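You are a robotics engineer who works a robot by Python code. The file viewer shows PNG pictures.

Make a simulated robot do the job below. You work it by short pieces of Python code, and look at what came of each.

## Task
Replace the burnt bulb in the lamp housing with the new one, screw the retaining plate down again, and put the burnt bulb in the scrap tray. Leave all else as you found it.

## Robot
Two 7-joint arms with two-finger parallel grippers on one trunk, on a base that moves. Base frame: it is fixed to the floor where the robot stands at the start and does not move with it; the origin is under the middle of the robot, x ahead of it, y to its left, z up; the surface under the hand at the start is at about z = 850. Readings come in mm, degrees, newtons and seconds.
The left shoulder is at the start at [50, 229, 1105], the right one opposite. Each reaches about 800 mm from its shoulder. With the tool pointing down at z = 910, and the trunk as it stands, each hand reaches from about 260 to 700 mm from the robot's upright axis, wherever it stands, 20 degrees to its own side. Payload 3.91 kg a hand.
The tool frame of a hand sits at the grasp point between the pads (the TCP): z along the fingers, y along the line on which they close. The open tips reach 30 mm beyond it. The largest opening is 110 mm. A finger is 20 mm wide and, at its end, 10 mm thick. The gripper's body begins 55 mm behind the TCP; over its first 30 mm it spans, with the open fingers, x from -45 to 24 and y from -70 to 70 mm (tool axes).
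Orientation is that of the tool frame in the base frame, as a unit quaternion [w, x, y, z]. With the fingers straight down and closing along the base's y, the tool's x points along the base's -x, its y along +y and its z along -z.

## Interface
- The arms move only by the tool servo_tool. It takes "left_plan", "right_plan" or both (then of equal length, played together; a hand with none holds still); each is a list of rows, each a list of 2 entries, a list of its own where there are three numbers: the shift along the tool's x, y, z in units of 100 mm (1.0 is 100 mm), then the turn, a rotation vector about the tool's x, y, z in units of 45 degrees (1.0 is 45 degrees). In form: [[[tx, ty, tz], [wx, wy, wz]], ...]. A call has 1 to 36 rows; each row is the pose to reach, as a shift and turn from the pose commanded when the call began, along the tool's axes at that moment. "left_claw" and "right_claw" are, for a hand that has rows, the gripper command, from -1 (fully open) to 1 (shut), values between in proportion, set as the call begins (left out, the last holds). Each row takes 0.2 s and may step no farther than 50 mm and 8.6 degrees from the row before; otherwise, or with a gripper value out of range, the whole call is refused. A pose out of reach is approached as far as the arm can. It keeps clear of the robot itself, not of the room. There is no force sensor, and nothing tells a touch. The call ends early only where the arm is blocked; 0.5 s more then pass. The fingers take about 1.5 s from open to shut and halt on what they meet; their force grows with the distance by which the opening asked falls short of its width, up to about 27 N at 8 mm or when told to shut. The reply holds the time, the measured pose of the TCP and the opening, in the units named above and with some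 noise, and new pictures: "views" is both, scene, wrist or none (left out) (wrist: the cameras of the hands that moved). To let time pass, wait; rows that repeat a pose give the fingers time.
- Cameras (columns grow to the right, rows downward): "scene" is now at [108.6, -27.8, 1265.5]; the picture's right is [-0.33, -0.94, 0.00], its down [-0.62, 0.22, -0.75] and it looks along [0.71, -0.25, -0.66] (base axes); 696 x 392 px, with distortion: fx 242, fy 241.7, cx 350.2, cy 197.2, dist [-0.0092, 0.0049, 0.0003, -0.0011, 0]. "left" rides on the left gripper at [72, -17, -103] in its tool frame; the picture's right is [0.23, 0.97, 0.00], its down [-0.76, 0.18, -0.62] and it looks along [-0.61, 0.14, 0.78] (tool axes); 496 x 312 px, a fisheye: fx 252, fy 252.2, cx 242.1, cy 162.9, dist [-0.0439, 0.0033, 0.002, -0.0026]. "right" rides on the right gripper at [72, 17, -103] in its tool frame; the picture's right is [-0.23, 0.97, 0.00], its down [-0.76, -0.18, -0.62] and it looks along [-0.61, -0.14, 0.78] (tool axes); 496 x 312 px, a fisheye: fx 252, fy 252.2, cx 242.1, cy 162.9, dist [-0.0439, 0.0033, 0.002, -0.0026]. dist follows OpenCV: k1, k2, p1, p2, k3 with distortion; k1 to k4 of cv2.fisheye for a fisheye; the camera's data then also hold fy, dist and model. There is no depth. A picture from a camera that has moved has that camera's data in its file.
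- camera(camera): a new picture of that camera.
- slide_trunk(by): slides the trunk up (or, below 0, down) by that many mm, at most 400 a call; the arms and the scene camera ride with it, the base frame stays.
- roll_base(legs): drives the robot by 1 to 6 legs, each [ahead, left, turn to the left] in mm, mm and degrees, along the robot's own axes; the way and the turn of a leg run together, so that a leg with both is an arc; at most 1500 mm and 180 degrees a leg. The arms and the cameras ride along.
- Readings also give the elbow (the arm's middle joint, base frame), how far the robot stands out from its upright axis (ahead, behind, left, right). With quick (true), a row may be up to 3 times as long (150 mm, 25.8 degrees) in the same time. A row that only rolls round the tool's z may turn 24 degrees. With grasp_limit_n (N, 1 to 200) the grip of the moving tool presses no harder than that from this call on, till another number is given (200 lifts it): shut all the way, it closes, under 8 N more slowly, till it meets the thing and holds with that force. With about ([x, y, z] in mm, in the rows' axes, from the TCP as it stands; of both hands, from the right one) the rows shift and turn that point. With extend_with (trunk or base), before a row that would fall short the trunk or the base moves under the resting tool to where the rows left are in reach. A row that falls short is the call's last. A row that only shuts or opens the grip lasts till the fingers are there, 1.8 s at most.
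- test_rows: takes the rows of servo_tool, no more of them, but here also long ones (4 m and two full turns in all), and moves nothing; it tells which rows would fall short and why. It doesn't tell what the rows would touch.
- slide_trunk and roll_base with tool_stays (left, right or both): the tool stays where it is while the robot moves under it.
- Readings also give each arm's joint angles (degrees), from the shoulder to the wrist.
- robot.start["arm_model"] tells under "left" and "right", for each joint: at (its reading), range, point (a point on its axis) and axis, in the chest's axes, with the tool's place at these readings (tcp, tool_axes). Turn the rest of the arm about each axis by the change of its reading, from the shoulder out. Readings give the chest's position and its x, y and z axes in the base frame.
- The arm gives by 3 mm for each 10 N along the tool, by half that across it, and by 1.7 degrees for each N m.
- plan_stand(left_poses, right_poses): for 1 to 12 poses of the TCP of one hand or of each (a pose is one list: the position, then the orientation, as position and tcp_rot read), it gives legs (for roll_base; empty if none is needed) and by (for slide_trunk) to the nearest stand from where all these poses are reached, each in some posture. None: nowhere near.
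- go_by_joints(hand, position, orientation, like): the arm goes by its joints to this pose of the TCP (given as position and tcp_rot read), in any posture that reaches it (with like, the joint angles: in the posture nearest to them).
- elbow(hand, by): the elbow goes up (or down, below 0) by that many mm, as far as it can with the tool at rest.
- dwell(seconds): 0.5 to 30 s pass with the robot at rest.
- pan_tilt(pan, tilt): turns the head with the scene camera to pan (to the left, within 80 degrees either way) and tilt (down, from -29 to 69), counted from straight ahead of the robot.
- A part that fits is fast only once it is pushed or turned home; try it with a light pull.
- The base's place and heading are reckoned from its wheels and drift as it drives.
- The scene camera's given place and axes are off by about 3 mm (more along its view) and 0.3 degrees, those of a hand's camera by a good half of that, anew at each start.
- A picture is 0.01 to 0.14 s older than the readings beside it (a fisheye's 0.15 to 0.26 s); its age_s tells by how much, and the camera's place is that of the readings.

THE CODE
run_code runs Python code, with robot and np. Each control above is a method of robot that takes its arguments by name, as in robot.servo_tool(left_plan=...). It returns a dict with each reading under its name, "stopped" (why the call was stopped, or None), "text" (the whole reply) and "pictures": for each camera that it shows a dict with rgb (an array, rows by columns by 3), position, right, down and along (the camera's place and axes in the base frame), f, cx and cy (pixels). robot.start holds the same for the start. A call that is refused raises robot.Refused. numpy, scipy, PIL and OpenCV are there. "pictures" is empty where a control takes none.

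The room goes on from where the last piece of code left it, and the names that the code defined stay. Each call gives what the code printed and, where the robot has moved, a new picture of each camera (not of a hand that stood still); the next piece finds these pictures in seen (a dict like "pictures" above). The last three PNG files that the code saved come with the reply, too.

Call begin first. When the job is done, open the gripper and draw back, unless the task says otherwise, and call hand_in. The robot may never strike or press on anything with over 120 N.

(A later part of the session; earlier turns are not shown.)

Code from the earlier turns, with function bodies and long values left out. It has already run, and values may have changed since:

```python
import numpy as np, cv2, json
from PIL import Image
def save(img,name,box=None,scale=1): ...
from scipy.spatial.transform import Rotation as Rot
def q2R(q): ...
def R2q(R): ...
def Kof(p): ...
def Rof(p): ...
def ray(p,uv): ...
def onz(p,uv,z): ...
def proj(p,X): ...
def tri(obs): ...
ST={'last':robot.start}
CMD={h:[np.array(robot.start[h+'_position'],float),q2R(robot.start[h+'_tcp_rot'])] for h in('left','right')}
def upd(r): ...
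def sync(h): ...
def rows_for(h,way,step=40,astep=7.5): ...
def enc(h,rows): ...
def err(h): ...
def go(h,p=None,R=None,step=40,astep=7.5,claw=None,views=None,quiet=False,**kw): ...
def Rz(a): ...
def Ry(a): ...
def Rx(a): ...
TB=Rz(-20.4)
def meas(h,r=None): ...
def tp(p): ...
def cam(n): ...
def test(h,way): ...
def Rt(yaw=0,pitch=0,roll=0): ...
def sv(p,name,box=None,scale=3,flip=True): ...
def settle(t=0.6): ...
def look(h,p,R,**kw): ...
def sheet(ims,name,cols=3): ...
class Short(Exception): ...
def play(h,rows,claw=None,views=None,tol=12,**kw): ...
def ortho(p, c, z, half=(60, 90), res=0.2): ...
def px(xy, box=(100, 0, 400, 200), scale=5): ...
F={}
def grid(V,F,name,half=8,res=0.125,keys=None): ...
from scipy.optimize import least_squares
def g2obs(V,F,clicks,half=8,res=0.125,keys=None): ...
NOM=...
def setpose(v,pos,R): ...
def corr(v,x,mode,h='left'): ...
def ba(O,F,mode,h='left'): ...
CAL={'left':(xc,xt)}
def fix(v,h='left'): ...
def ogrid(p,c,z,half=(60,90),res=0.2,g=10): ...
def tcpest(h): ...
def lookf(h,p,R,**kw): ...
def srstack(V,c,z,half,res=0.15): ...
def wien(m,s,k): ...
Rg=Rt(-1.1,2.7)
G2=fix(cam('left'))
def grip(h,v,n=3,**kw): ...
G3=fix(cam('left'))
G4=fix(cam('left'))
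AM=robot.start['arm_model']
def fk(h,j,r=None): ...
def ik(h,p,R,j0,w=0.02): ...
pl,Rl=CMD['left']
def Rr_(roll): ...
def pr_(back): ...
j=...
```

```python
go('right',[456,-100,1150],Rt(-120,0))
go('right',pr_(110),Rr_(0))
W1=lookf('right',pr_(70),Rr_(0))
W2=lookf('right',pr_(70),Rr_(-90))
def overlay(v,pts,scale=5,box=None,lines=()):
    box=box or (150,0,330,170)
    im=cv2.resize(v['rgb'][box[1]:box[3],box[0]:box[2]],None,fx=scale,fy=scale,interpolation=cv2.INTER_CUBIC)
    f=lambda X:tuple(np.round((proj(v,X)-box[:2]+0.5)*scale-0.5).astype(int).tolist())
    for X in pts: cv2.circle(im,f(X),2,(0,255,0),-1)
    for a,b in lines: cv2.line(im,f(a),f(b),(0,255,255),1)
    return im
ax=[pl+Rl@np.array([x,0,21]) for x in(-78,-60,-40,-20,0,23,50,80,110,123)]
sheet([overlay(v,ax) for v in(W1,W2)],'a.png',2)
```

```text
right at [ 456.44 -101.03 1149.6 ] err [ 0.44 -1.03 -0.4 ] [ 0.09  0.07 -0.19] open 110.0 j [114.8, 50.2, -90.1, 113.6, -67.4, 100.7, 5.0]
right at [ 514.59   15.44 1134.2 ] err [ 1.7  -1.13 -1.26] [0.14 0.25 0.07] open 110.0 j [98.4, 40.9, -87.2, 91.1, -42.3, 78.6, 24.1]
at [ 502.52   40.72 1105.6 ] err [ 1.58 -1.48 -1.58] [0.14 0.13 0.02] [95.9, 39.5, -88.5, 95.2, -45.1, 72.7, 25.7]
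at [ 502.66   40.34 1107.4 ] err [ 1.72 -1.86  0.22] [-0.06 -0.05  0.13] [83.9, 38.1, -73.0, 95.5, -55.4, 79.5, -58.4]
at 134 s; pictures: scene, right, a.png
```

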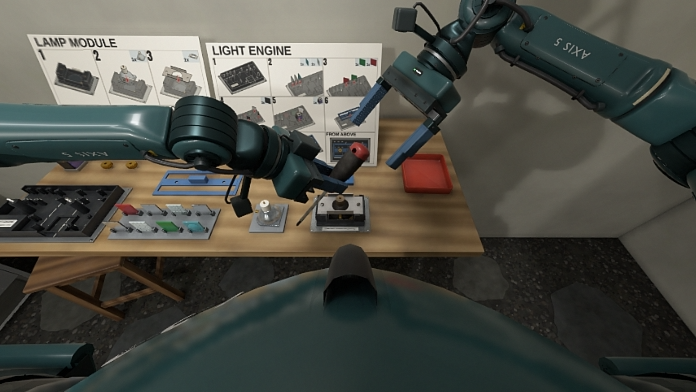

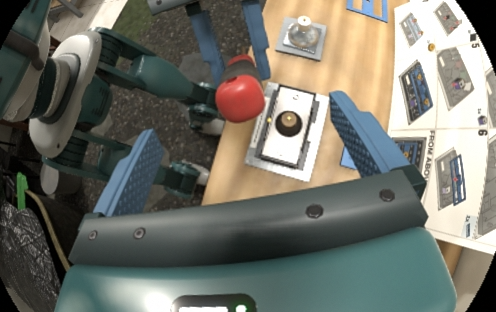

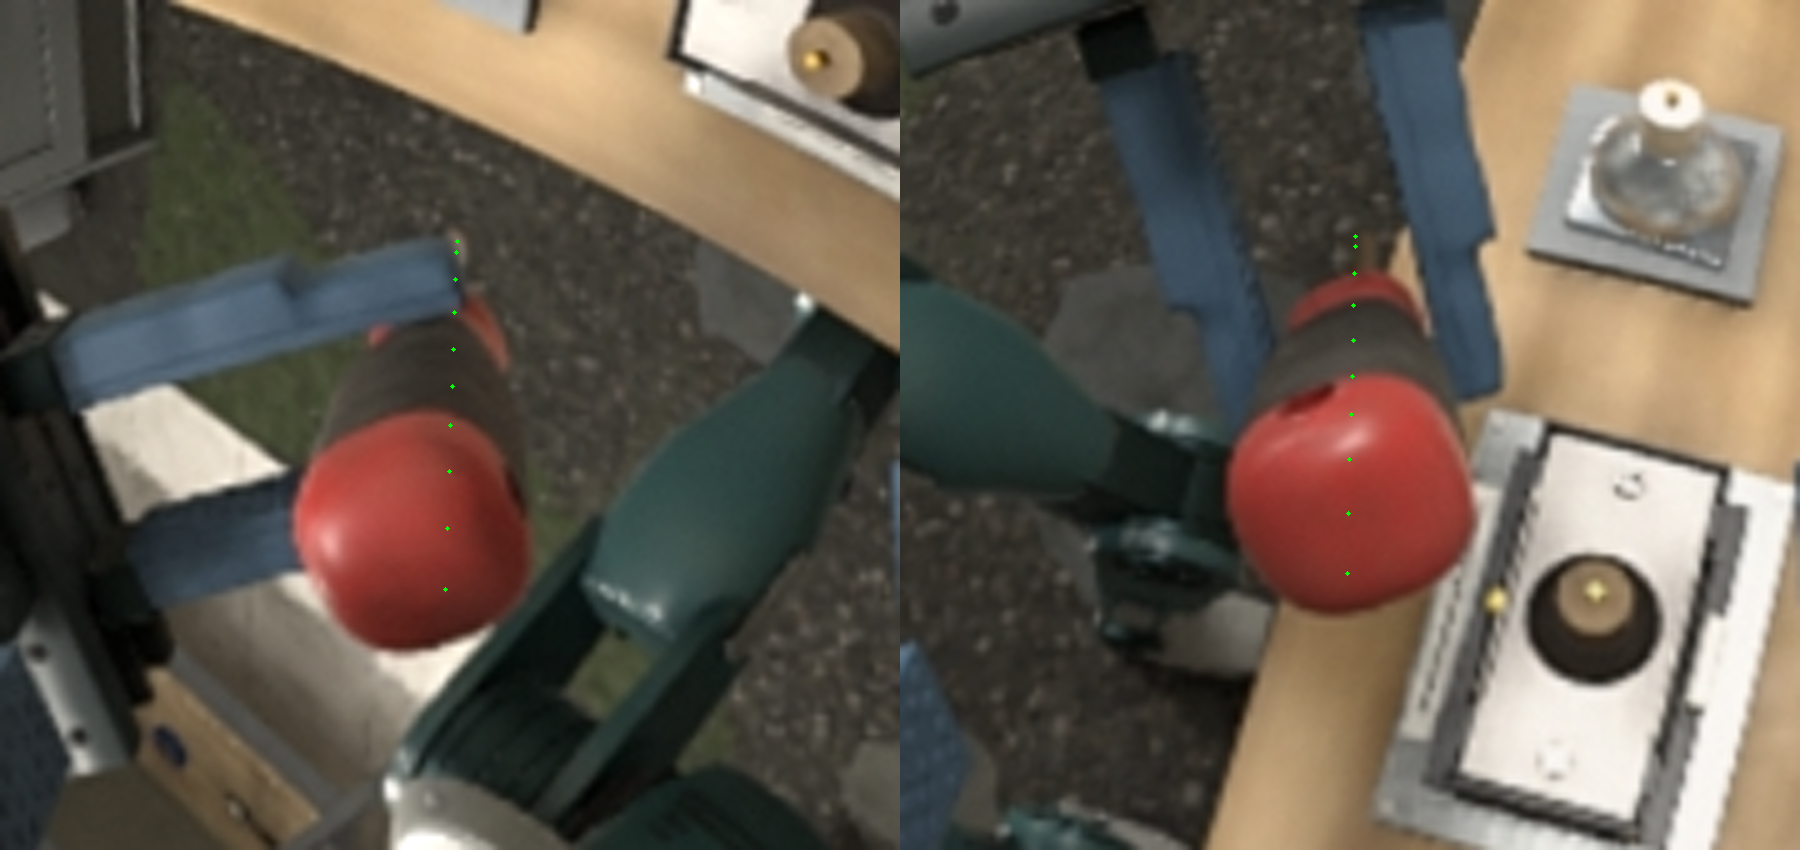

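```python
def opx(xy,i=0,box=(150,0,330,170),scale=5):
    w=(box[2]-box[0])*scale
    return ((xy[0]-i*w+0.5)/scale-0.5+box[0],(xy[1]+0.5)/scale-0.5+box[1])
He,e=tri([(W1,opx((412,532))),(W2,opx((1351,497),1))]);print(Rl.T@(He-pl),e)
# tip: lateral positions only, at known length
def f(x):
    X=pl+Rl@np.array([123,x[0],x[1]]);return [proj(W1,X)[0]-opx((458,237))[0],proj(W2,X)[0]-opx((1368,240),1)[0]]
s=least_squares(f,[0,21]);Tp=pl+Rl@np.array([123,*s.x]);print(s.x)
zr=(Tp-He)/np.linalg.norm(Tp-He); yr=Rl[:,2]-zr*(zr@Rl[:,2]);yr/=np.linalg.norm(yr);RG=np.stack([np.cross(yr,zr),yr,zr],1)
s_=(-45-(Rl.T@(He-pl))[0])/(Rl[:,0]@zr); PG=He+zr*s_
print(Rl.T@(PG-pl),Rl.T@zr)
off=np.mean([ (v['position']-Rof(v)@Rot.from_rotvec(-np.radians((CAL['right'][0][3:]+CAL['right'][1][3:])/2)).as_matrix()@NOM['right'][1].T@(NOM['right'][0]+NOM['right'][1]@CAL['right'][1][:3]))-pr_(70) for v in(W1,W2)],0);print('right true-cmd',off)
go('right',PG-zr*70,RG,claw=0.0)
W3=lookf('right',PG-zr*25-off*0.7,RG,step=15)
ax=[He+zr*t for t in(-20,0,20,40,60,85,120,150,180)]
Image.fromarray(overlay(W3,ax,4,(100,0,400,220))).save('a.png')
```

```text
[-63.64   1.75  16.81] [array([0.4, 0.5]), array([ 0.4, -0.5])]
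[ 3.24 22.17]
[-45.     1.9   17.34] [1.   0.01 0.03]
right true-cmd [ 1.08 -1.9  -0.99]
right at [ 500.33   46.62 1109.6 ] err [ 0.18 -0.44 -0.85] [ 0.09  0.05 -0.08] open 54.4 j [94.2, 38.7, -87.1, 96.3, -48.8, 72.2, 28.0]
at [ 487.84   73.88 1078.5 ] err [ 1.18 -2.66  0.07] [ 0.13 -0.02  0.13] [91.4, 36.0, -89.0, 99.1, -52.4, 66.2, 30.2]
at 139 s; pictures: scene, right, a.png
```

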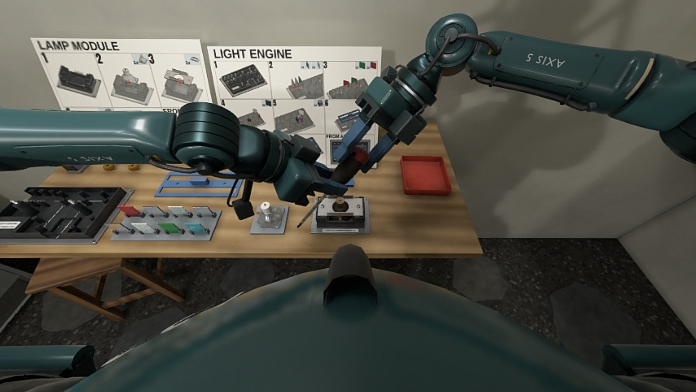

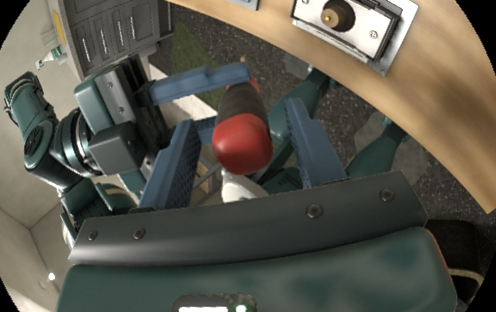

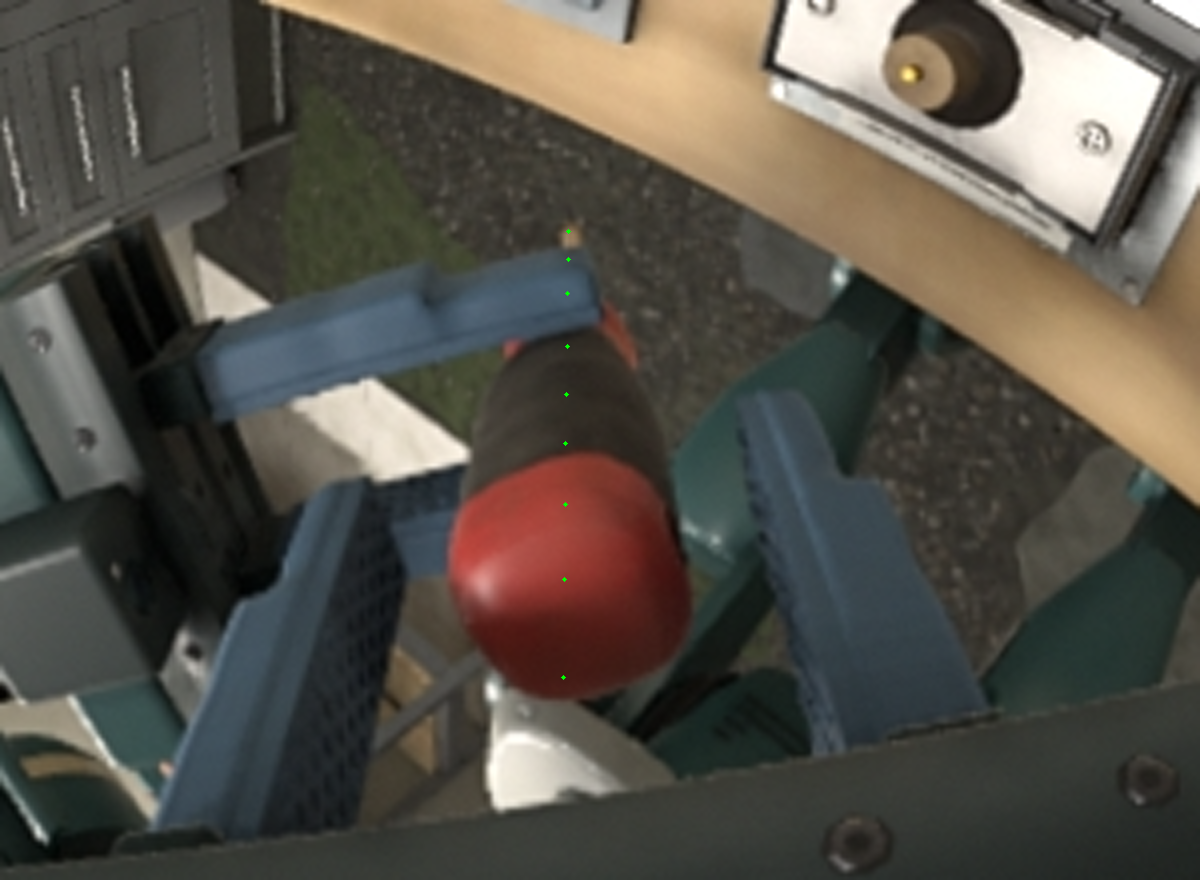

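```python
W4=lookf('right',PG+zr*3-off,RG,step=10)
grip('right',1,6); settle()
W5=fix(cam('right'),'right'); print(err('right'),err('left'))
HAND=dict(pl=pl.copy(),Rl=Rl.copy(),pr=CMD['right'][0].copy(),Rr=RG.copy())
grip('left',0.0,5)
go('left',pl-Rl[:,2]*70,step=15); settle()
W6=fix(cam('right'),'right')
def tool_axis(v): 
    p,R=v['tcp']; return [p+R[:,2]*t for t in(-30,0,30,60,90,120,150,165)]
sheet([overlay(v,tool_axis(v),3,(140,0,340,220)) for v in(W4,W5,W6)],'a.png',3)
```

```text
at [ 479.8    93.51 1058.1 ] err [ 1.38 -1.12 -0.27] [ 0.13 -0.02  0.13] [89.7, 33.9, -90.4, 100.2, -54.8, 62.6, 31.7]
right opening 29.0
(array([ 2.01, -2.81, -0.77]), array([-0.11, -0.12,  0.13])) (array([-0.12,  1.87,  0.8 ]), array([-0.  , -0.09,  0.08]))
left opening 55.1
left at [ 436.95  177.44 1088.5 ] err [-2.13  2.58 -1.  ] [ 0.07 -0.18  0.22] open 55.1 j [98.5, 61.3, -93.5, 138.5, -97.2, 46.0, -162.0]
at 147 s; pictures: scene, right, left, a.png
```

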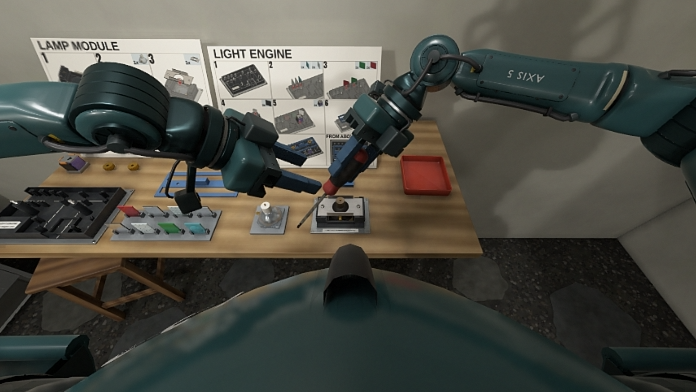

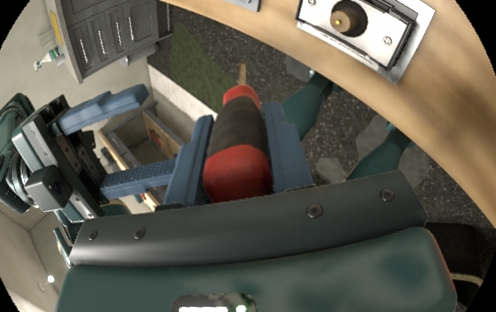

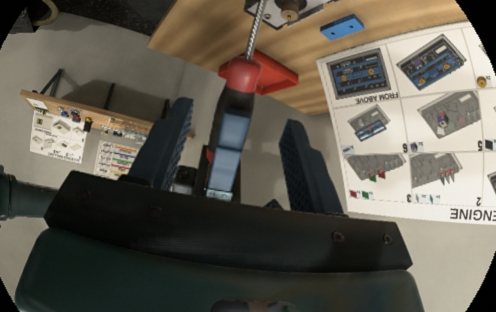

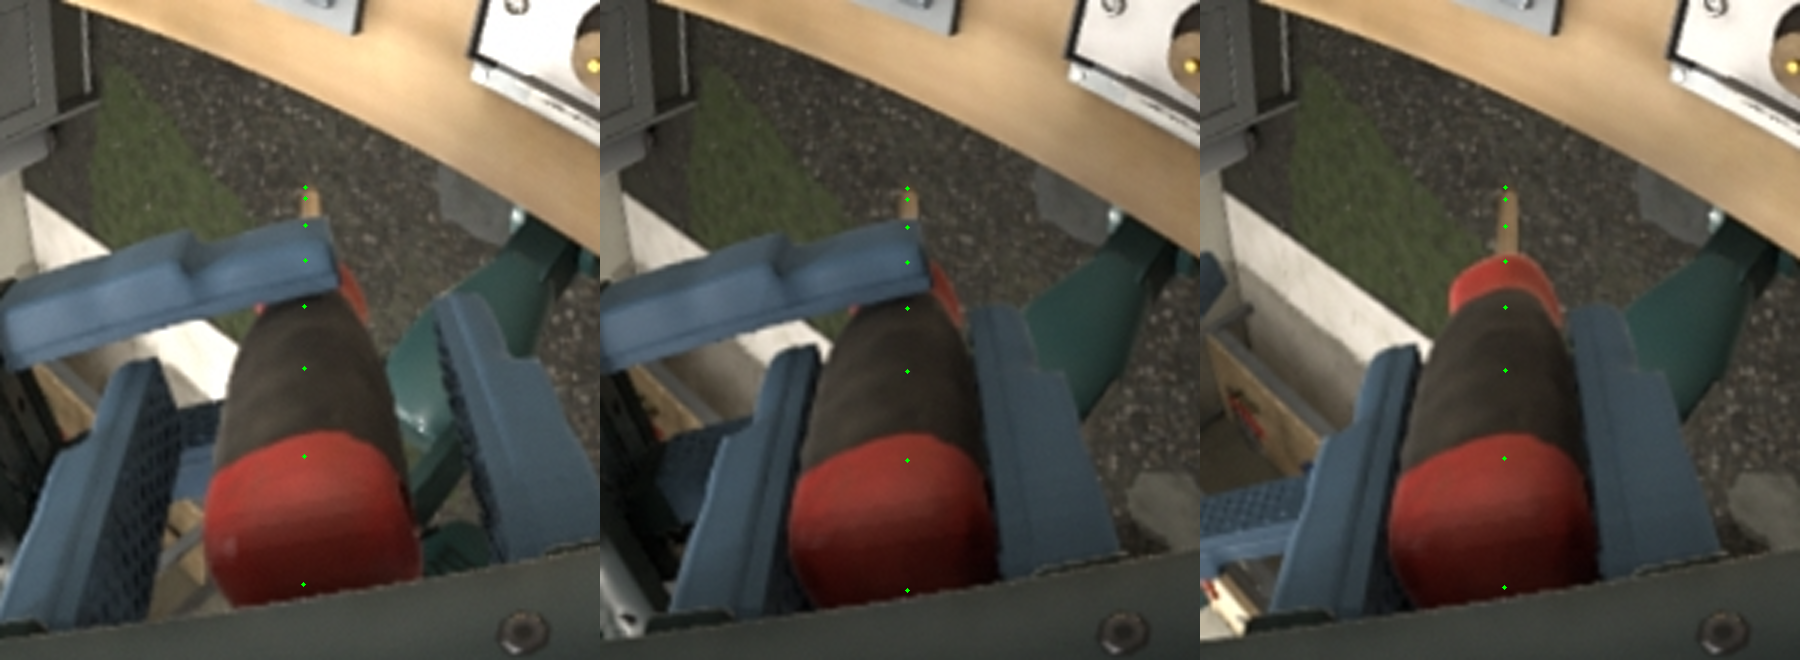

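```python
go('left',[440,290,1050],Rt(-55,40),claw=-1)
go('right',[500,110,1110],Rt(-150,0))
def obs_pose(target,yaw,pitch=52,t=(35,-5,88)):
    R=Rt(yaw,pitch);return np.array(target)-R@np.array(t,float),R
for k in('sL','sR'):
  for yaw in(-20,-45,-70):
    j=np.array(ST['last']['left_joint angles'])
    p,R=obs_pose(F[k],yaw); j,e,el=ik('left',p,R,j); print(k,yaw,p,j,round(e,1),el, 'cam',p+R@NOM['left'][0])
```

```text
clock: 148.2
left_position: [504.1, 93.9, 1060.4]
left_tcp_rot: [0.275, 0.584, 0.731, -0.222]
left_opening: 109.7
left_joint angles: [120.2, 76.9, -120.7, 140.1, -91.3, 43.1, -172.7]
left_elbow: [419.7, 508.3, 1231.1]
left hand out of reach, approached as far as the arm can: row 4 (row 4: joint 7 at its end (1 is at the shoulder); short by 28.0 mm and 2.0 degrees)
right_position: [482.9, -80.0, 1058.1]
right_tcp_rot: [-0.369, 0.929, 0.036, -0.01]
right_opening: 29.0
right_joint angles: [90.2, 33.9, -90.2, 100.1, -54.5, 63.0, 31.9]
right_elbow: [266.4, -407.0, 1196.0]
left joints allow a turn about the tool's z of: [0.0, -340.0]
trunk travel left (down, up): [-420.0, 83.0]
robot x, y, heading: [109.6, 65.5, -20.9]
stands out: [531.0, 295.0, 591.0, 443.0]
chest position: [106.0, 64.7, 1196.8]
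chest axes: [[0.9333, -0.3591, 0.0002], [0.3591, 0.9333, -0.0002], [-0.0002, 0.0003, 1.0]]
head pan, tilt: [0.1, 52.1] [ -0.25 -26.27  10.4 ] [-1.26 -0.62 -1.91]
Traceback (most recent call last):
  File "code32", line 2, in <module>
    go('left',[440,290,1050],Rt(-55,40),claw=-1)
    ~~^^^^^^^^^^^^^^^^^^^^^^^^^^^^^^^^^^^^^^^^^^
  File "code3", line 48, in go
    r=play(h,rows_for(h,[(p,R)],step,astep),claw,views,**kw)
  File "code13", line 21, in play
    print(r['text'],e,an); sync(h); raise Short()
                                    ^^^^^^^^^^^^^
Short
at 148 s; pictures: scene, left
```

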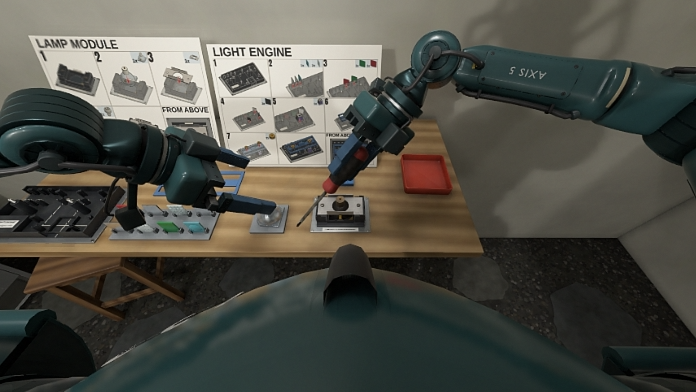

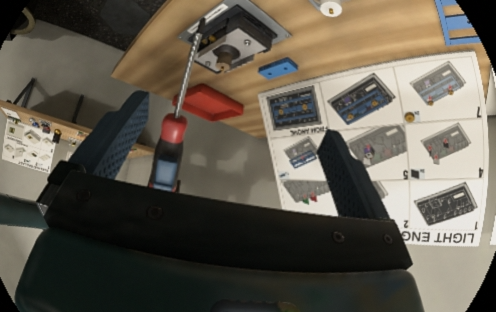

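```python
settle(); CMD['left']=list(tcpest('left'))
go('left',[450,300,1050],Rt(-25,25),claw=-1)
go('right',[500,110,1110],Rt(-150,0))
def obs_pose(target,yaw,pitch=52,t=(35,-5,88)):
    R=Rt(yaw,pitch);return np.array(target)-R@np.array(t,float),R
for k in('sL','sR'):
  for yaw in(-20,-45,-70):
    j=np.array(ST['last']['left_joint angles'])
    p,R=obs_pose(F[k],yaw); j,e,el=ik('left',p,R,j); print(k,yaw,p,j,round(e,1),el, 'cam',p+R@NOM['left'][0])
```

```text
left at [ 450.67  302.36 1048.  ] err [ 0.67  2.36 -2.  ] [-0.07 -0.03  0.08] open 109.7 j [122.2, 67.9, -119.9, 139.6, -101.2, 64.1, -130.4]
right at [ 501.6   109.19 1110.8 ] err [ 1.6  -0.81  0.8 ] [ 0.05 -0.1  -0.08] open 29.0 j [112.7, 11.5, -99.4, 90.5, -67.7, 85.4, 45.7]
sL -20 [470.49 178.28 969.57] [ 103.37   31.52 -131.22  138.92 -164.     71.12  -65.93] 3.8 [ 398.4   472.05 1250.77] cam [346.75 205.22 976.25]
sL -45 [483.43 194.56 969.57] [  84.57   58.59 -111.17  134.11 -158.04   37.46 -116.12] 0.0 [ 307.77  578.71 1176.7 ] cam [382.68 271.28 976.25]
sL -70 [502.05 203.85 969.57] [ 116.1    46.75 -147.    119.49 -148.17   -4.71 -126.72] 0.1 [ 336.63  541.87 1282.54] cam [443.15 315.96 976.25]
sR -20 [469.16  94.45 970.39] [  85.22   21.55 -111.61  130.52 -161.44   83.38  -76.77] 0.0 [ 423.51  419.11 1168.76] cam [345.42 121.39 977.06]
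sR -45 [482.1  110.73 970.39] [  82.29   40.09 -107.53  130.22 -160.29   50.   -106.48] 0.0 [ 377.37  508.12 1161.26] cam [381.35 187.45 977.06]
sR -70 [500.72 120.02 970.39] [  95.14   43.1  -118.9   118.53 -120.97   15.23 -154.6 ] 0.0 [ 369.38  522.18 1212.42] cam [441.82 232.13 977.06]
at 152 s; pictures: scene, right, left
```

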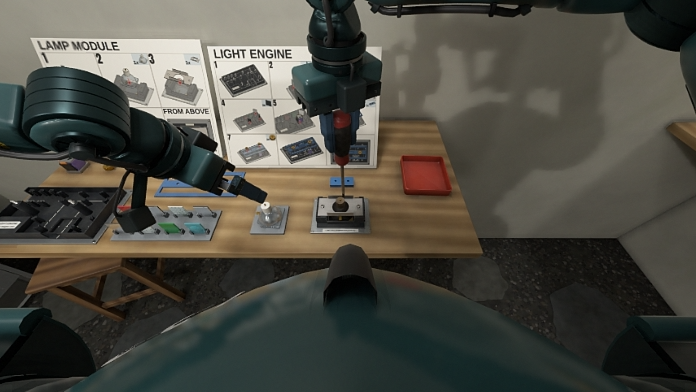

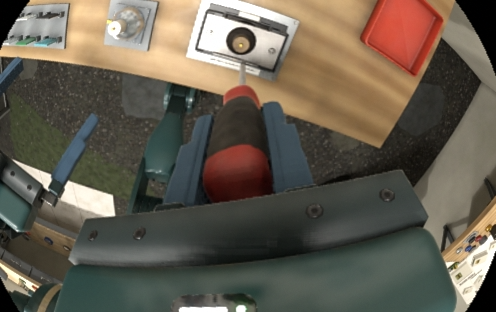

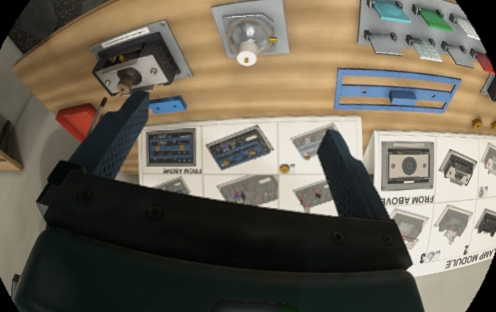

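```python
def obs_pose(target,yaw=-50,pitch=45,t=(25,-5,105)):
    R=Rt(yaw,pitch);return np.array(target)-R@np.array(t,float),R
p,R=obs_pose(F['sL']);print(p,ik('left',p,R,np.array(ST['last']['left_joint angles'])))
go('left',[460,250,1020],Rt(-42,38))
go('left',p,R)
go('right',[513.4,157.4,1090],Rt(-150,0))
go('right',[513.4,157.4,1070],Rt(-150,0),step=10);settle()
a=fix(cam('left'));b=fix(cam('right'),'right')
sheet([overlay(a,[F['sL'],CMD['right'][0]+[0,0,-165]],6,(170,0,320,130)),overlay(b,[F['sL'],CMD['right'][0]+[0,0,-165]],6,(170,0,320,130))],'a.png',2)
```

```text
[481.16 203.78 979.74] (array([  96.71,   58.21, -117.53,  132.94, -136.4 ,   34.69, -131.75]), np.float64(0.010887565582341028), array([ 310.02,  577.98, 1212.33]))
left at [ 460.71  250.4  1020.1 ] err [0.71 0.4  0.1 ] [ 0.   -0.01  0.27] open 109.7 j [111.2, 65.9, -121.0, 140.1, -119.6, 45.5, -135.6]
left at [482.83 206.13 976.9 ] err [ 1.67  2.35 -2.84] [ 0.1  -0.1  -0.15] open 109.7 j [99.7, 57.3, -121.4, 133.0, -138.4, 33.2, -128.9]
right at [ 515.    156.64 1088.  ] err [ 1.6  -0.76 -2.  ] [-0.    0.   -0.08] open 29.0 j [110.1, 2.2, -100.7, 80.5, -68.5, 84.1, 44.7]
right at [ 515.    154.93 1069.8 ] err [ 1.6  -2.47 -0.2 ] [ 0.05 -0.1  -0.2 ] open 29.0 j [108.3, 2.4, -102.1, 81.6, -70.1, 82.1, 45.3]
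at 156 s; pictures: scene, right, left, a.png
```

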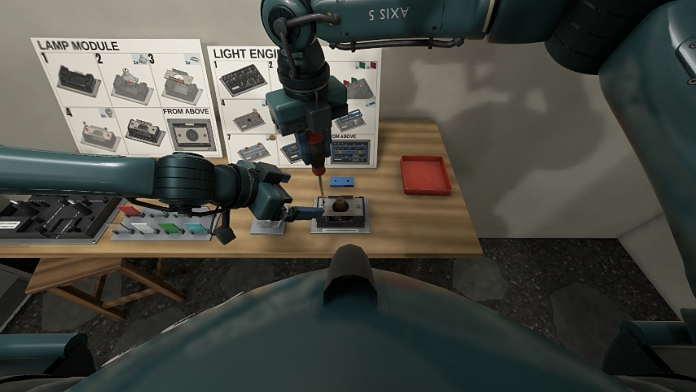

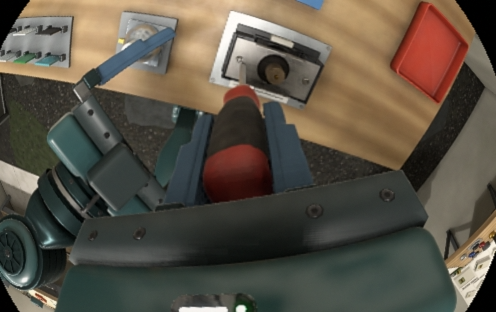

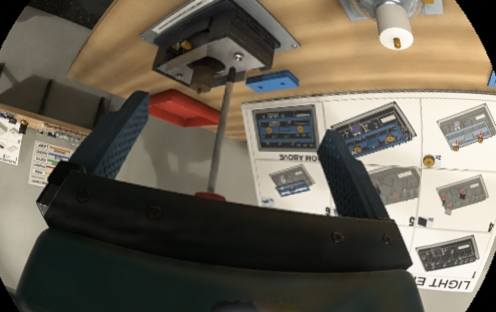

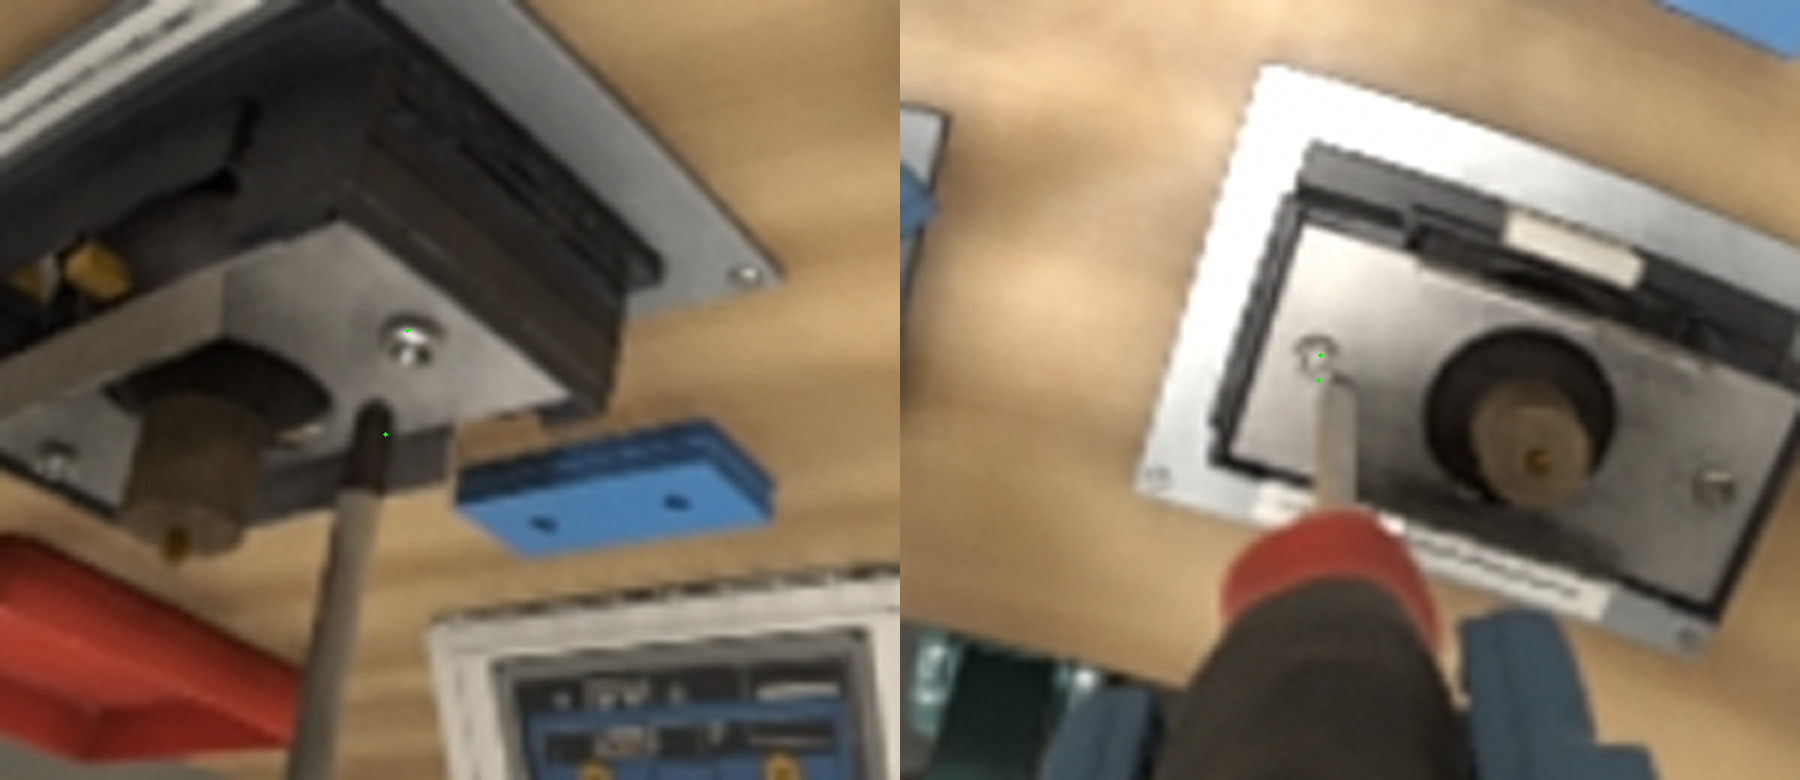

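```python
def side(v,c,half=(12,12),res=0.1,up=0):
    # vertical plane through c facing the camera; picture right = lateral, up = +z
    d=np.array(c)-v['position'];d[2]=0;d/=np.linalg.norm(d);lat=np.array([d[1],-d[0],0])
    xs=-half[0]+np.arange(int(2*half[0]/res))*res; zs=up+half[1]-np.arange(int(2*half[1]/res))*res
    Xg,Zg=np.meshgrid(xs,zs);X=np.array(c)+Xg.reshape(-1,1)*lat+Zg.reshape(-1,1)*np.array([0,0,1.])
    uv=proj(v,X).reshape(Xg.shape+(2,)).astype(np.float32)
    return cv2.remap(v['rgb'],uv[...,0],uv[...,1],cv2.INTER_CUBIC),d,lat
def ticks(o,res=0.1,org=None,step=5):
    o=o.copy();h,w=o.shape[:2];ox,oy=org or (w//2,h//2);n=int(round(step/res))
    for x in range(ox%n,w,n): cv2.line(o,(x,0),(x,14 if x==ox else 6),(0,255,0),1);cv2.line(o,(x,h-1),(x,h-(15 if x==ox else 7)),(0,255,0),1)
    for y in range(oy%n,h,n): cv2.line(o,(0,y),(14 if y==oy else 6,y),(0,255,0),1)
    o[:,0]=0;o[0]=0;return o
def bright(o,g=0.7): return (255*(o/255.)**g).astype(np.uint8)
WB=[]
for yaw in(-195,-240,-195,-150,-105,-60,-15,30):
    go('right',None,Rt(yaw,0),astep=15,quiet=True); settle(0.5)
    WB.append((yaw,fix(cam('left')),fix(cam('right'),'right'),ST['last']['right_joint angles'])); print(yaw,err('right'),WB[-1][3])
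sheet([ticks(bright(side(w[1],F['sL'],(10,45),0.1,37)[0]),org=(100,820)) for w in WB],'a.png',8)
sheet([overlay(w[2],[F['sL']],6,(212,30,272,90)) for w in WB],'b.png',4)
```

```text
-195 (array([ 2.45, -0.76,  0.7 ]), array([ 0.  , -0.  ,  0.12])) [111.3, 1.6, -105.7, 81.4, -66.3, 79.2, 88.8]
-240 (array([ 2.79, -0.53, -1.4 ]), array([ 0.11, -0.04,  0.06])) [115.7, 0.0, -111.4, 81.4, -60.3, 74.7, 131.7]
-195 (array([ 0.45, -1.4 ,  0.1 ]), array([-0.01,  0.11,  0.02])) [111.5, 1.4, -106.0, 81.4, -65.9, 79.1, 89.0]
-150 (array([ 1.85, -0.56, -0.6 ]), array([-0.15,  0.05, -0.2 ])) [107.9, 2.2, -101.5, 81.3, -70.6, 82.7, 45.5]
-105 (array([ 0.92, -2.08, -0.2 ]), array([ 0.01, -0.16, -0.09])) [105.2, 2.7, -98.3, 81.6, -74.0, 85.2, 1.6]
-60 (array([ 1.24, -2.39, -1.2 ]), array([-0.  ,  0.  , -0.19])) [102.4, 3.1, -94.9, 81.5, -77.1, 87.8, -42.9]
-15 (array([ 2.59, -1.99, -0.6 ]), array([-0.  ,  0.  ,  0.12])) [100.2, 3.2, -92.0, 81.4, -79.7, 90.0, -87.7]
30 (array([ 1.48, -2.73, -0.1 ]), array([ 0.15, -0.05, -0.2 ])) [98.4, 3.4, -89.8, 81.6, -81.8, 91.8, -132.1]
at 168 s; pictures: scene, right, a.png, b.png
```

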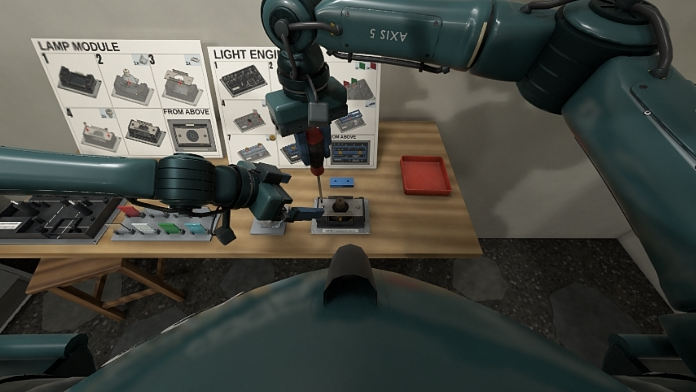

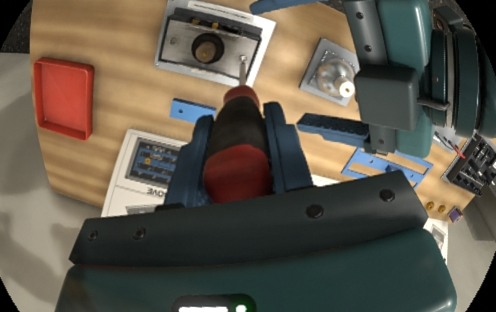

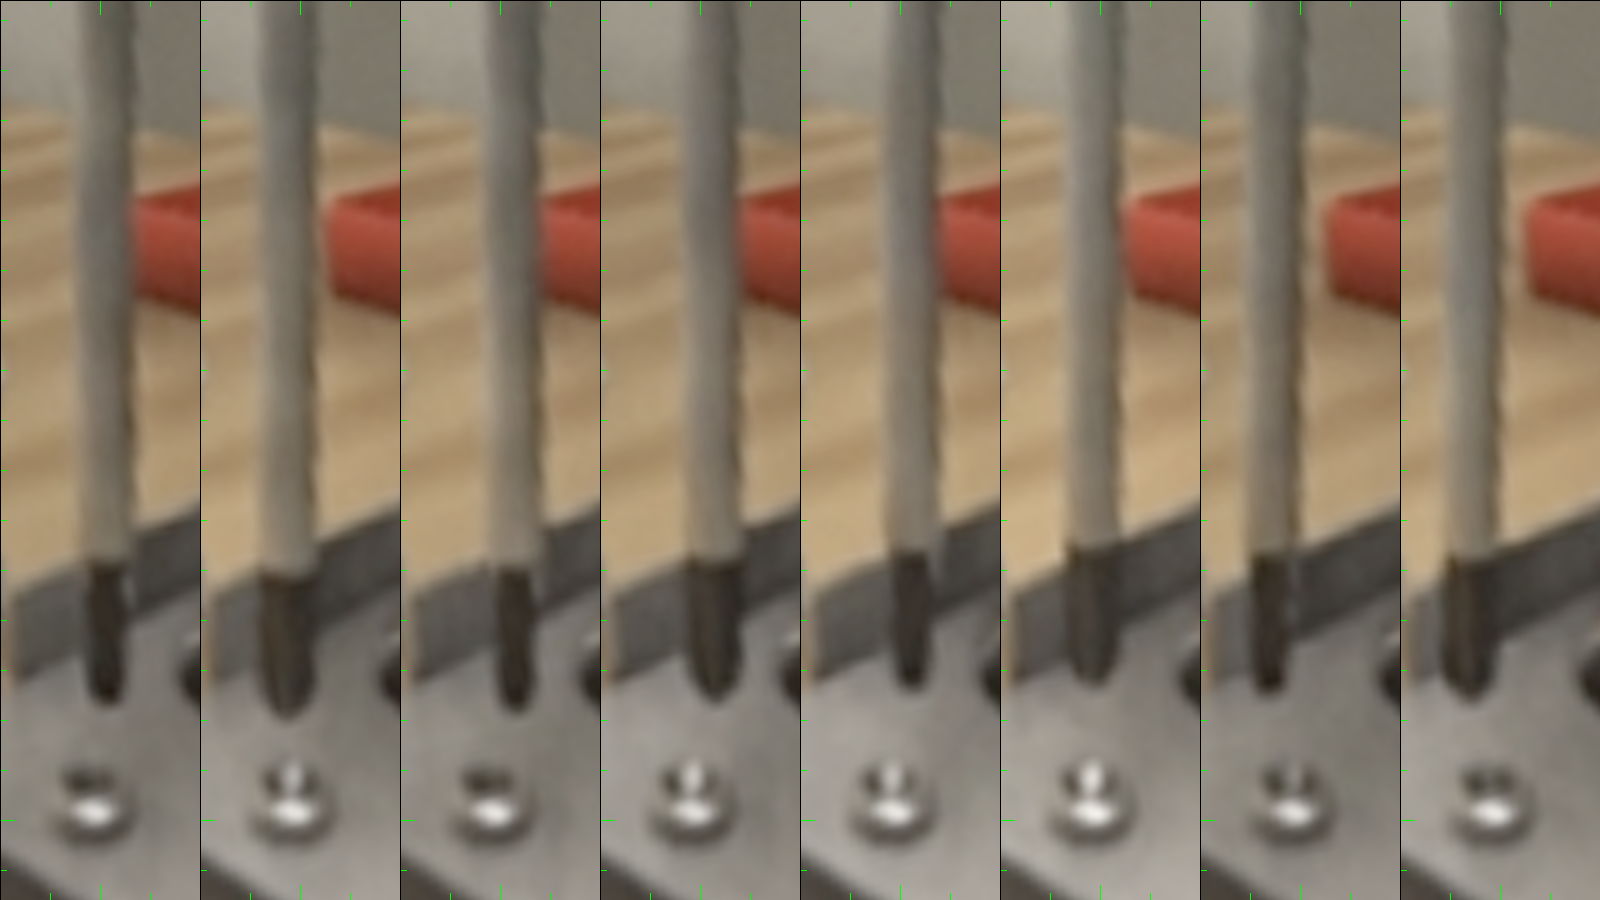

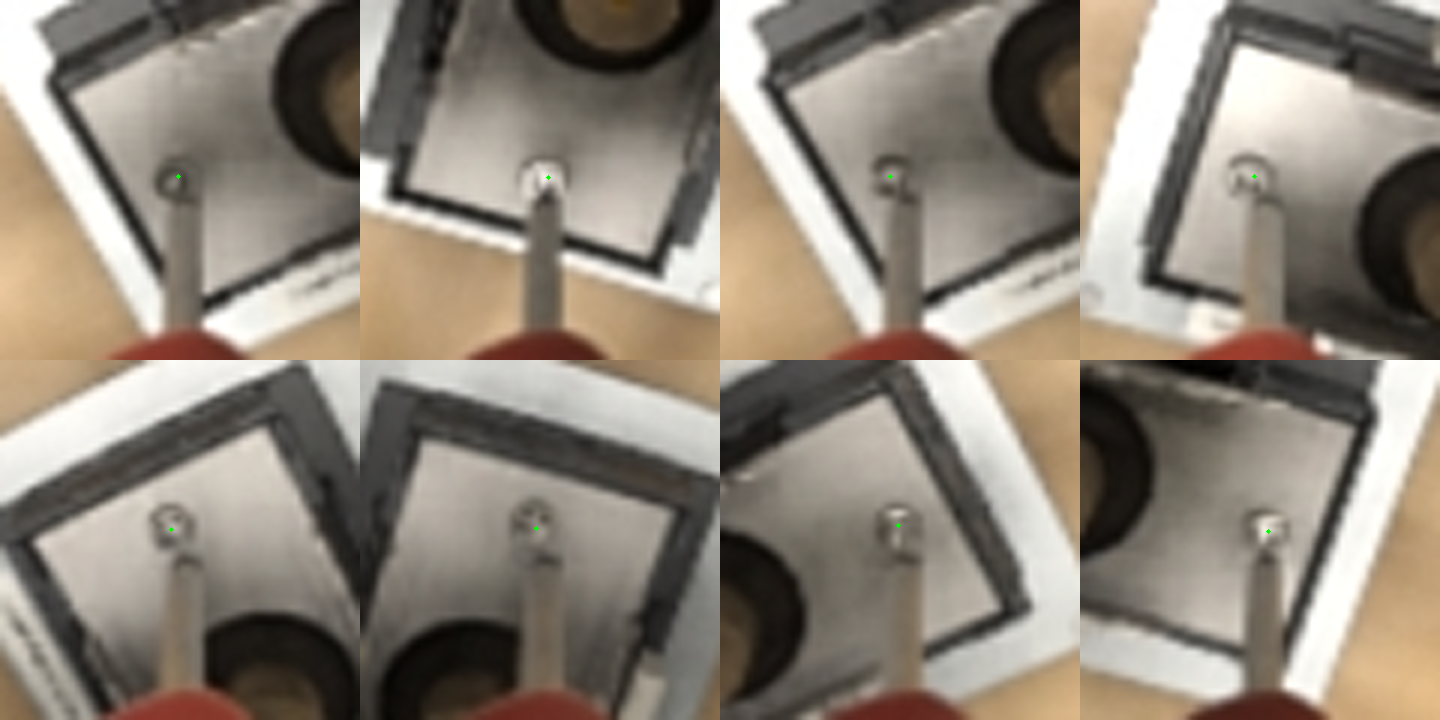

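```python
_,d,lat=side(WB[0][1],F['sL']);v=WB[0][1];tel=(v['position'][2]-900)/np.linalg.norm((F['sL']-v['position'])[:2]);print(d,lat,tel)
dat=[(-240,-0.8,10.0),(-195,1.6,10.7),(-150,1.5,11.8),(-105,1.2,13.0),(-60,-0.7,13.3),(-15,-3.1,12.6),(30,-3.0,11.9)]
def f(x):
    o=[]
    for yaw,l,z in dat:
        w=Rt(yaw)@np.array([x[0],x[1],0]);o+=[w@lat+x[2]-l,w@d*tel+x[3]-z]
    return o
s=least_squares(f,np.zeros(4));print(s.x,s.fun)
E=np.array([s.x[0],s.x[1],170.])
# tip and screw seen by the right camera
tipuv=np.array([212+(184+0.5)/6-0.5,30+(191+0.5)/6-0.5]);print(tipuv)
for i,(x,y) in enumerate([(176,180),(543,181),(892,177),(1250,177),(172,526),(532,522),(898,526),(1268,531)]):
    uv=np.array([212+(x%360+0.5)/6-0.5,30+(y%360+0.5)/6-0.5]);w=WB[i][2]
    dd=onz(w,tipuv,887.5+10.5)-onz(w,uv,887.5); print(WB[i][0],dd, 'lat',dd@lat,'minus E',(dd-Rt(WB[i][0])@E)[:2])
```

```text
[ 0.68 -0.74  0.  ] [-0.74 -0.68  0.  ] 0.5391879670109865
[-2.59  0.71 -0.73 11.75] [ 0.21  0.3  -0.34  0.07  0.45  0.02 -0.13 -0.18 -0.16 -0.11  0.38  0.12 -0.41 -0.23]
[242.25  61.42]
-195 [-0.13 -1.67 10.5 ] lat 1.2245446939500315 minus E [ 2.56 -1.65]
-240 [ 0.07 -0.93 10.5 ] lat 0.571266220937621 minus E [ 1.99 -2.81]
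-195 [-1.02 -2.04 10.5 ] lat 2.128370054002193 minus E [ 1.67 -2.02]
-150 [ 0.83 -2.52 10.5 ] lat 1.094132420398267 minus E [ 2.71 -0.61]
-105 [ 0.92 -3.02 10.5 ] lat 1.367260424434686 minus E [ 0.9  -0.34]
-60 [ 3.05 -2.25 10.5 ] lat -0.7260010054746922 minus E [ 1.14 -0.37]
-15 [ 2.5  -0.04 10.5 ] lat -1.8099481585066273 minus E [-0.19 -0.06]
30 [ 1.36 -0.42 10.5 ] lat -0.7167386456001023 minus E [-0.53 -2.33]
at 168 s; pictures: none, as the robot has not moved
```

```python
E=np.array([s.x[0],s.x[1],173.2])
SD={'yaw':30.,'X':None}
def tip_pose(X,yaw): R=Rt(yaw);return np.array(X,float)-R@E,R
def tipgo(X,yaw=None,step=10,astep=8,wait=0,**kw):
    X=np.array(X,float);y0=SD['yaw'];yaw=y0 if yaw is None else yaw
    X0=CMD['right'][0]+CMD['right'][1]@E
    n=max(1,int(np.ceil(np.linalg.norm(X-X0)/step)),int(np.ceil(abs(yaw-y0)/astep)))
    rows=[tip_pose(X0+(X-X0)*i/n,y0+(yaw-y0)*i/n) for i in range(1,n+1)]
    rows+=rows[-1:]*wait
    r=play('right',rows,**kw);SD['yaw']=yaw;SD['X']=X;return r
def snap(c,right=True,half=(12,15),up=8):
    settle(0.5);a=fix(cam('left'));o=ticks(bright(side(a,c,half,0.05,up)[0]),0.05,org=(int(half[0]/0.05),int((half[1]+up)/0.05)),step=2)
    b=fix(cam('right'),'right');SN.append((a,b,SD['X'].copy(),SD['yaw']))
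    cv2.putText(o,'%.1f %.1f %.1f y%d'%(*SD['X'],SD['yaw']),(25,35),0,0.6,(255,255,0),1)
    if right:
        w=o.shape[1];q=cv2.resize(b['rgb'][45:75,222:262],(w,int(w*0.75)),interpolation=cv2.INTER_CUBIC);o=np.vstack([o,q])
    return o
SN=[]
SL=np.array([512.1,158.6,889.5])
tipgo(SL+[0,0,8],-270)
ims=[]
tipgo(SL+[0,0,2],-270);ims.append(snap(F['sL']))
tipgo(SL+[0,0,2],-180);ims.append(snap(F['sL']))
tipgo(SL+[0,0,2],-270);ims.append(snap(F['sL']))
sheet(ims,'a.png',3);print(ST['last']['right_joint angles'])
```

```text
[117.3, -0.7, -114.5, 82.0, -57.9, 72.1, 160.8]
at 184 s; pictures: scene, right, a.png
```

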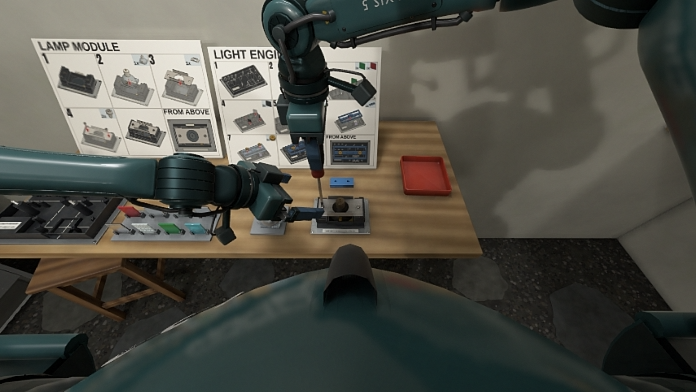

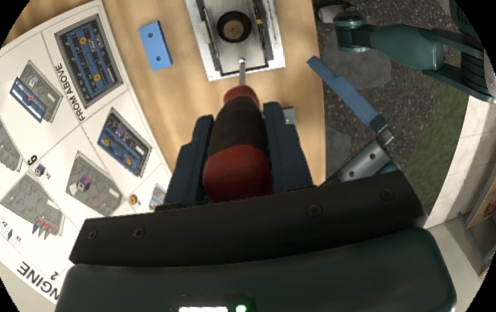

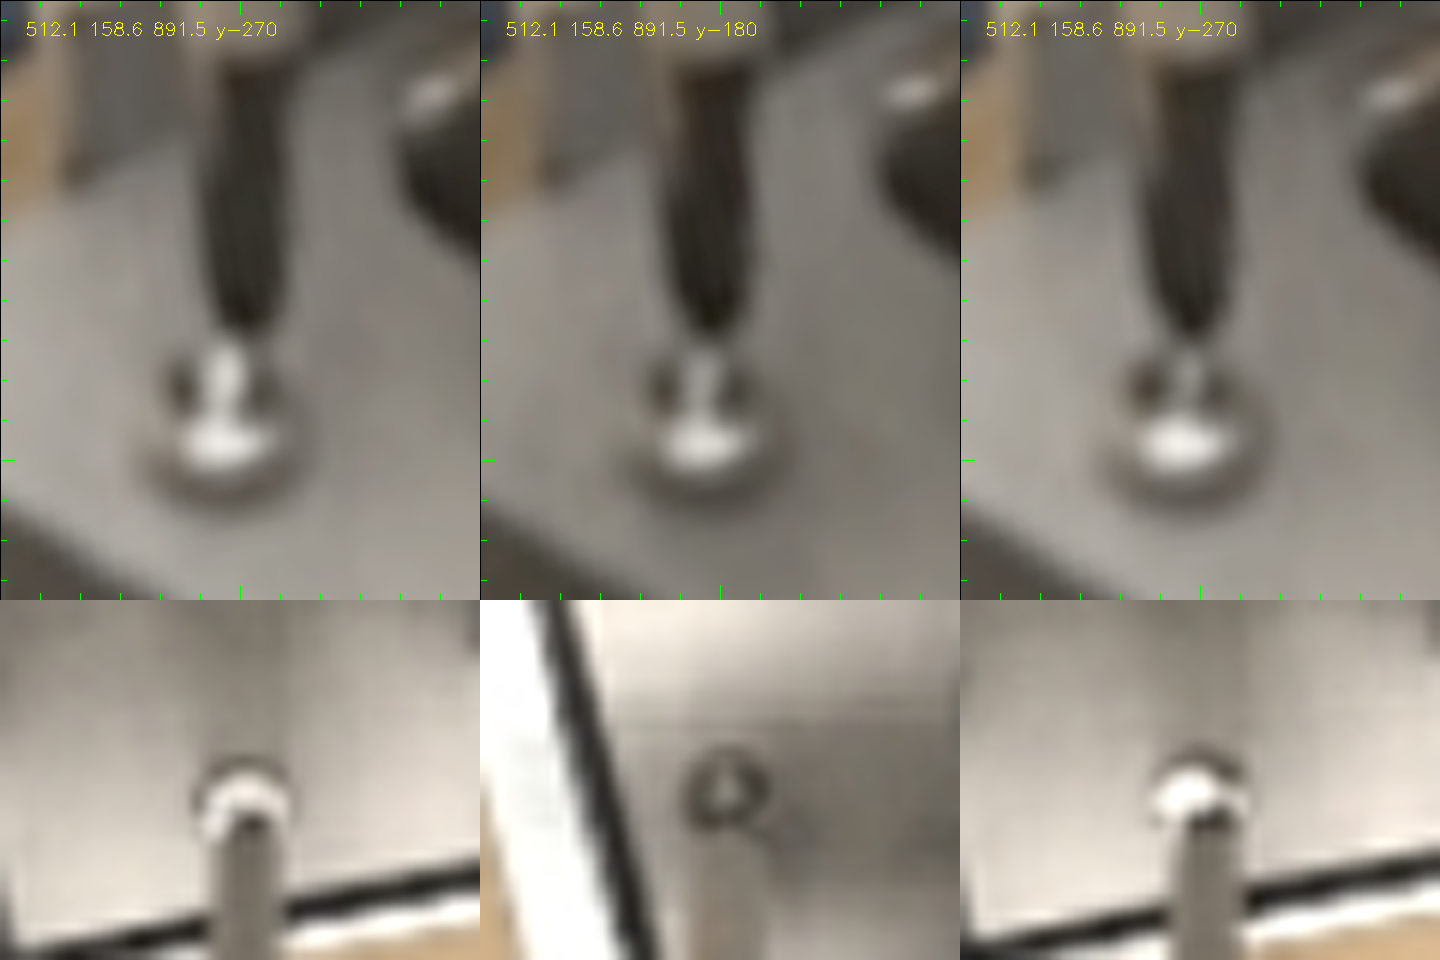

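```python
SL=np.array([512.6,158.6,889.5]);ims=[]
for dz in(0.5,-1,-2.5,-4):
    tipgo(SL+[0,0,dz]);ims.append(snap(F['sL'],half=(10,15)));print(dz,err('right'))
sheet(ims,'a.png',4)
```

```text
0.5 (array([ 1.85,  0.48, -0.1 ]), array([ 0.09, -0.07,  0.13]))
-1 (array([ 2.45, -0.58,  0.4 ]), array([ 0.09, -0.07,  0.13]))
-2.5 (array([ 0.67, -2.1 , -0.  ]), array([0.  , 0.  , 0.13]))
-4 (array([ 0.58, -2.13,  1.3 ]), array([0.  , 0.  , 0.13]))
at 188 s; pictures: scene, right, a.png
```

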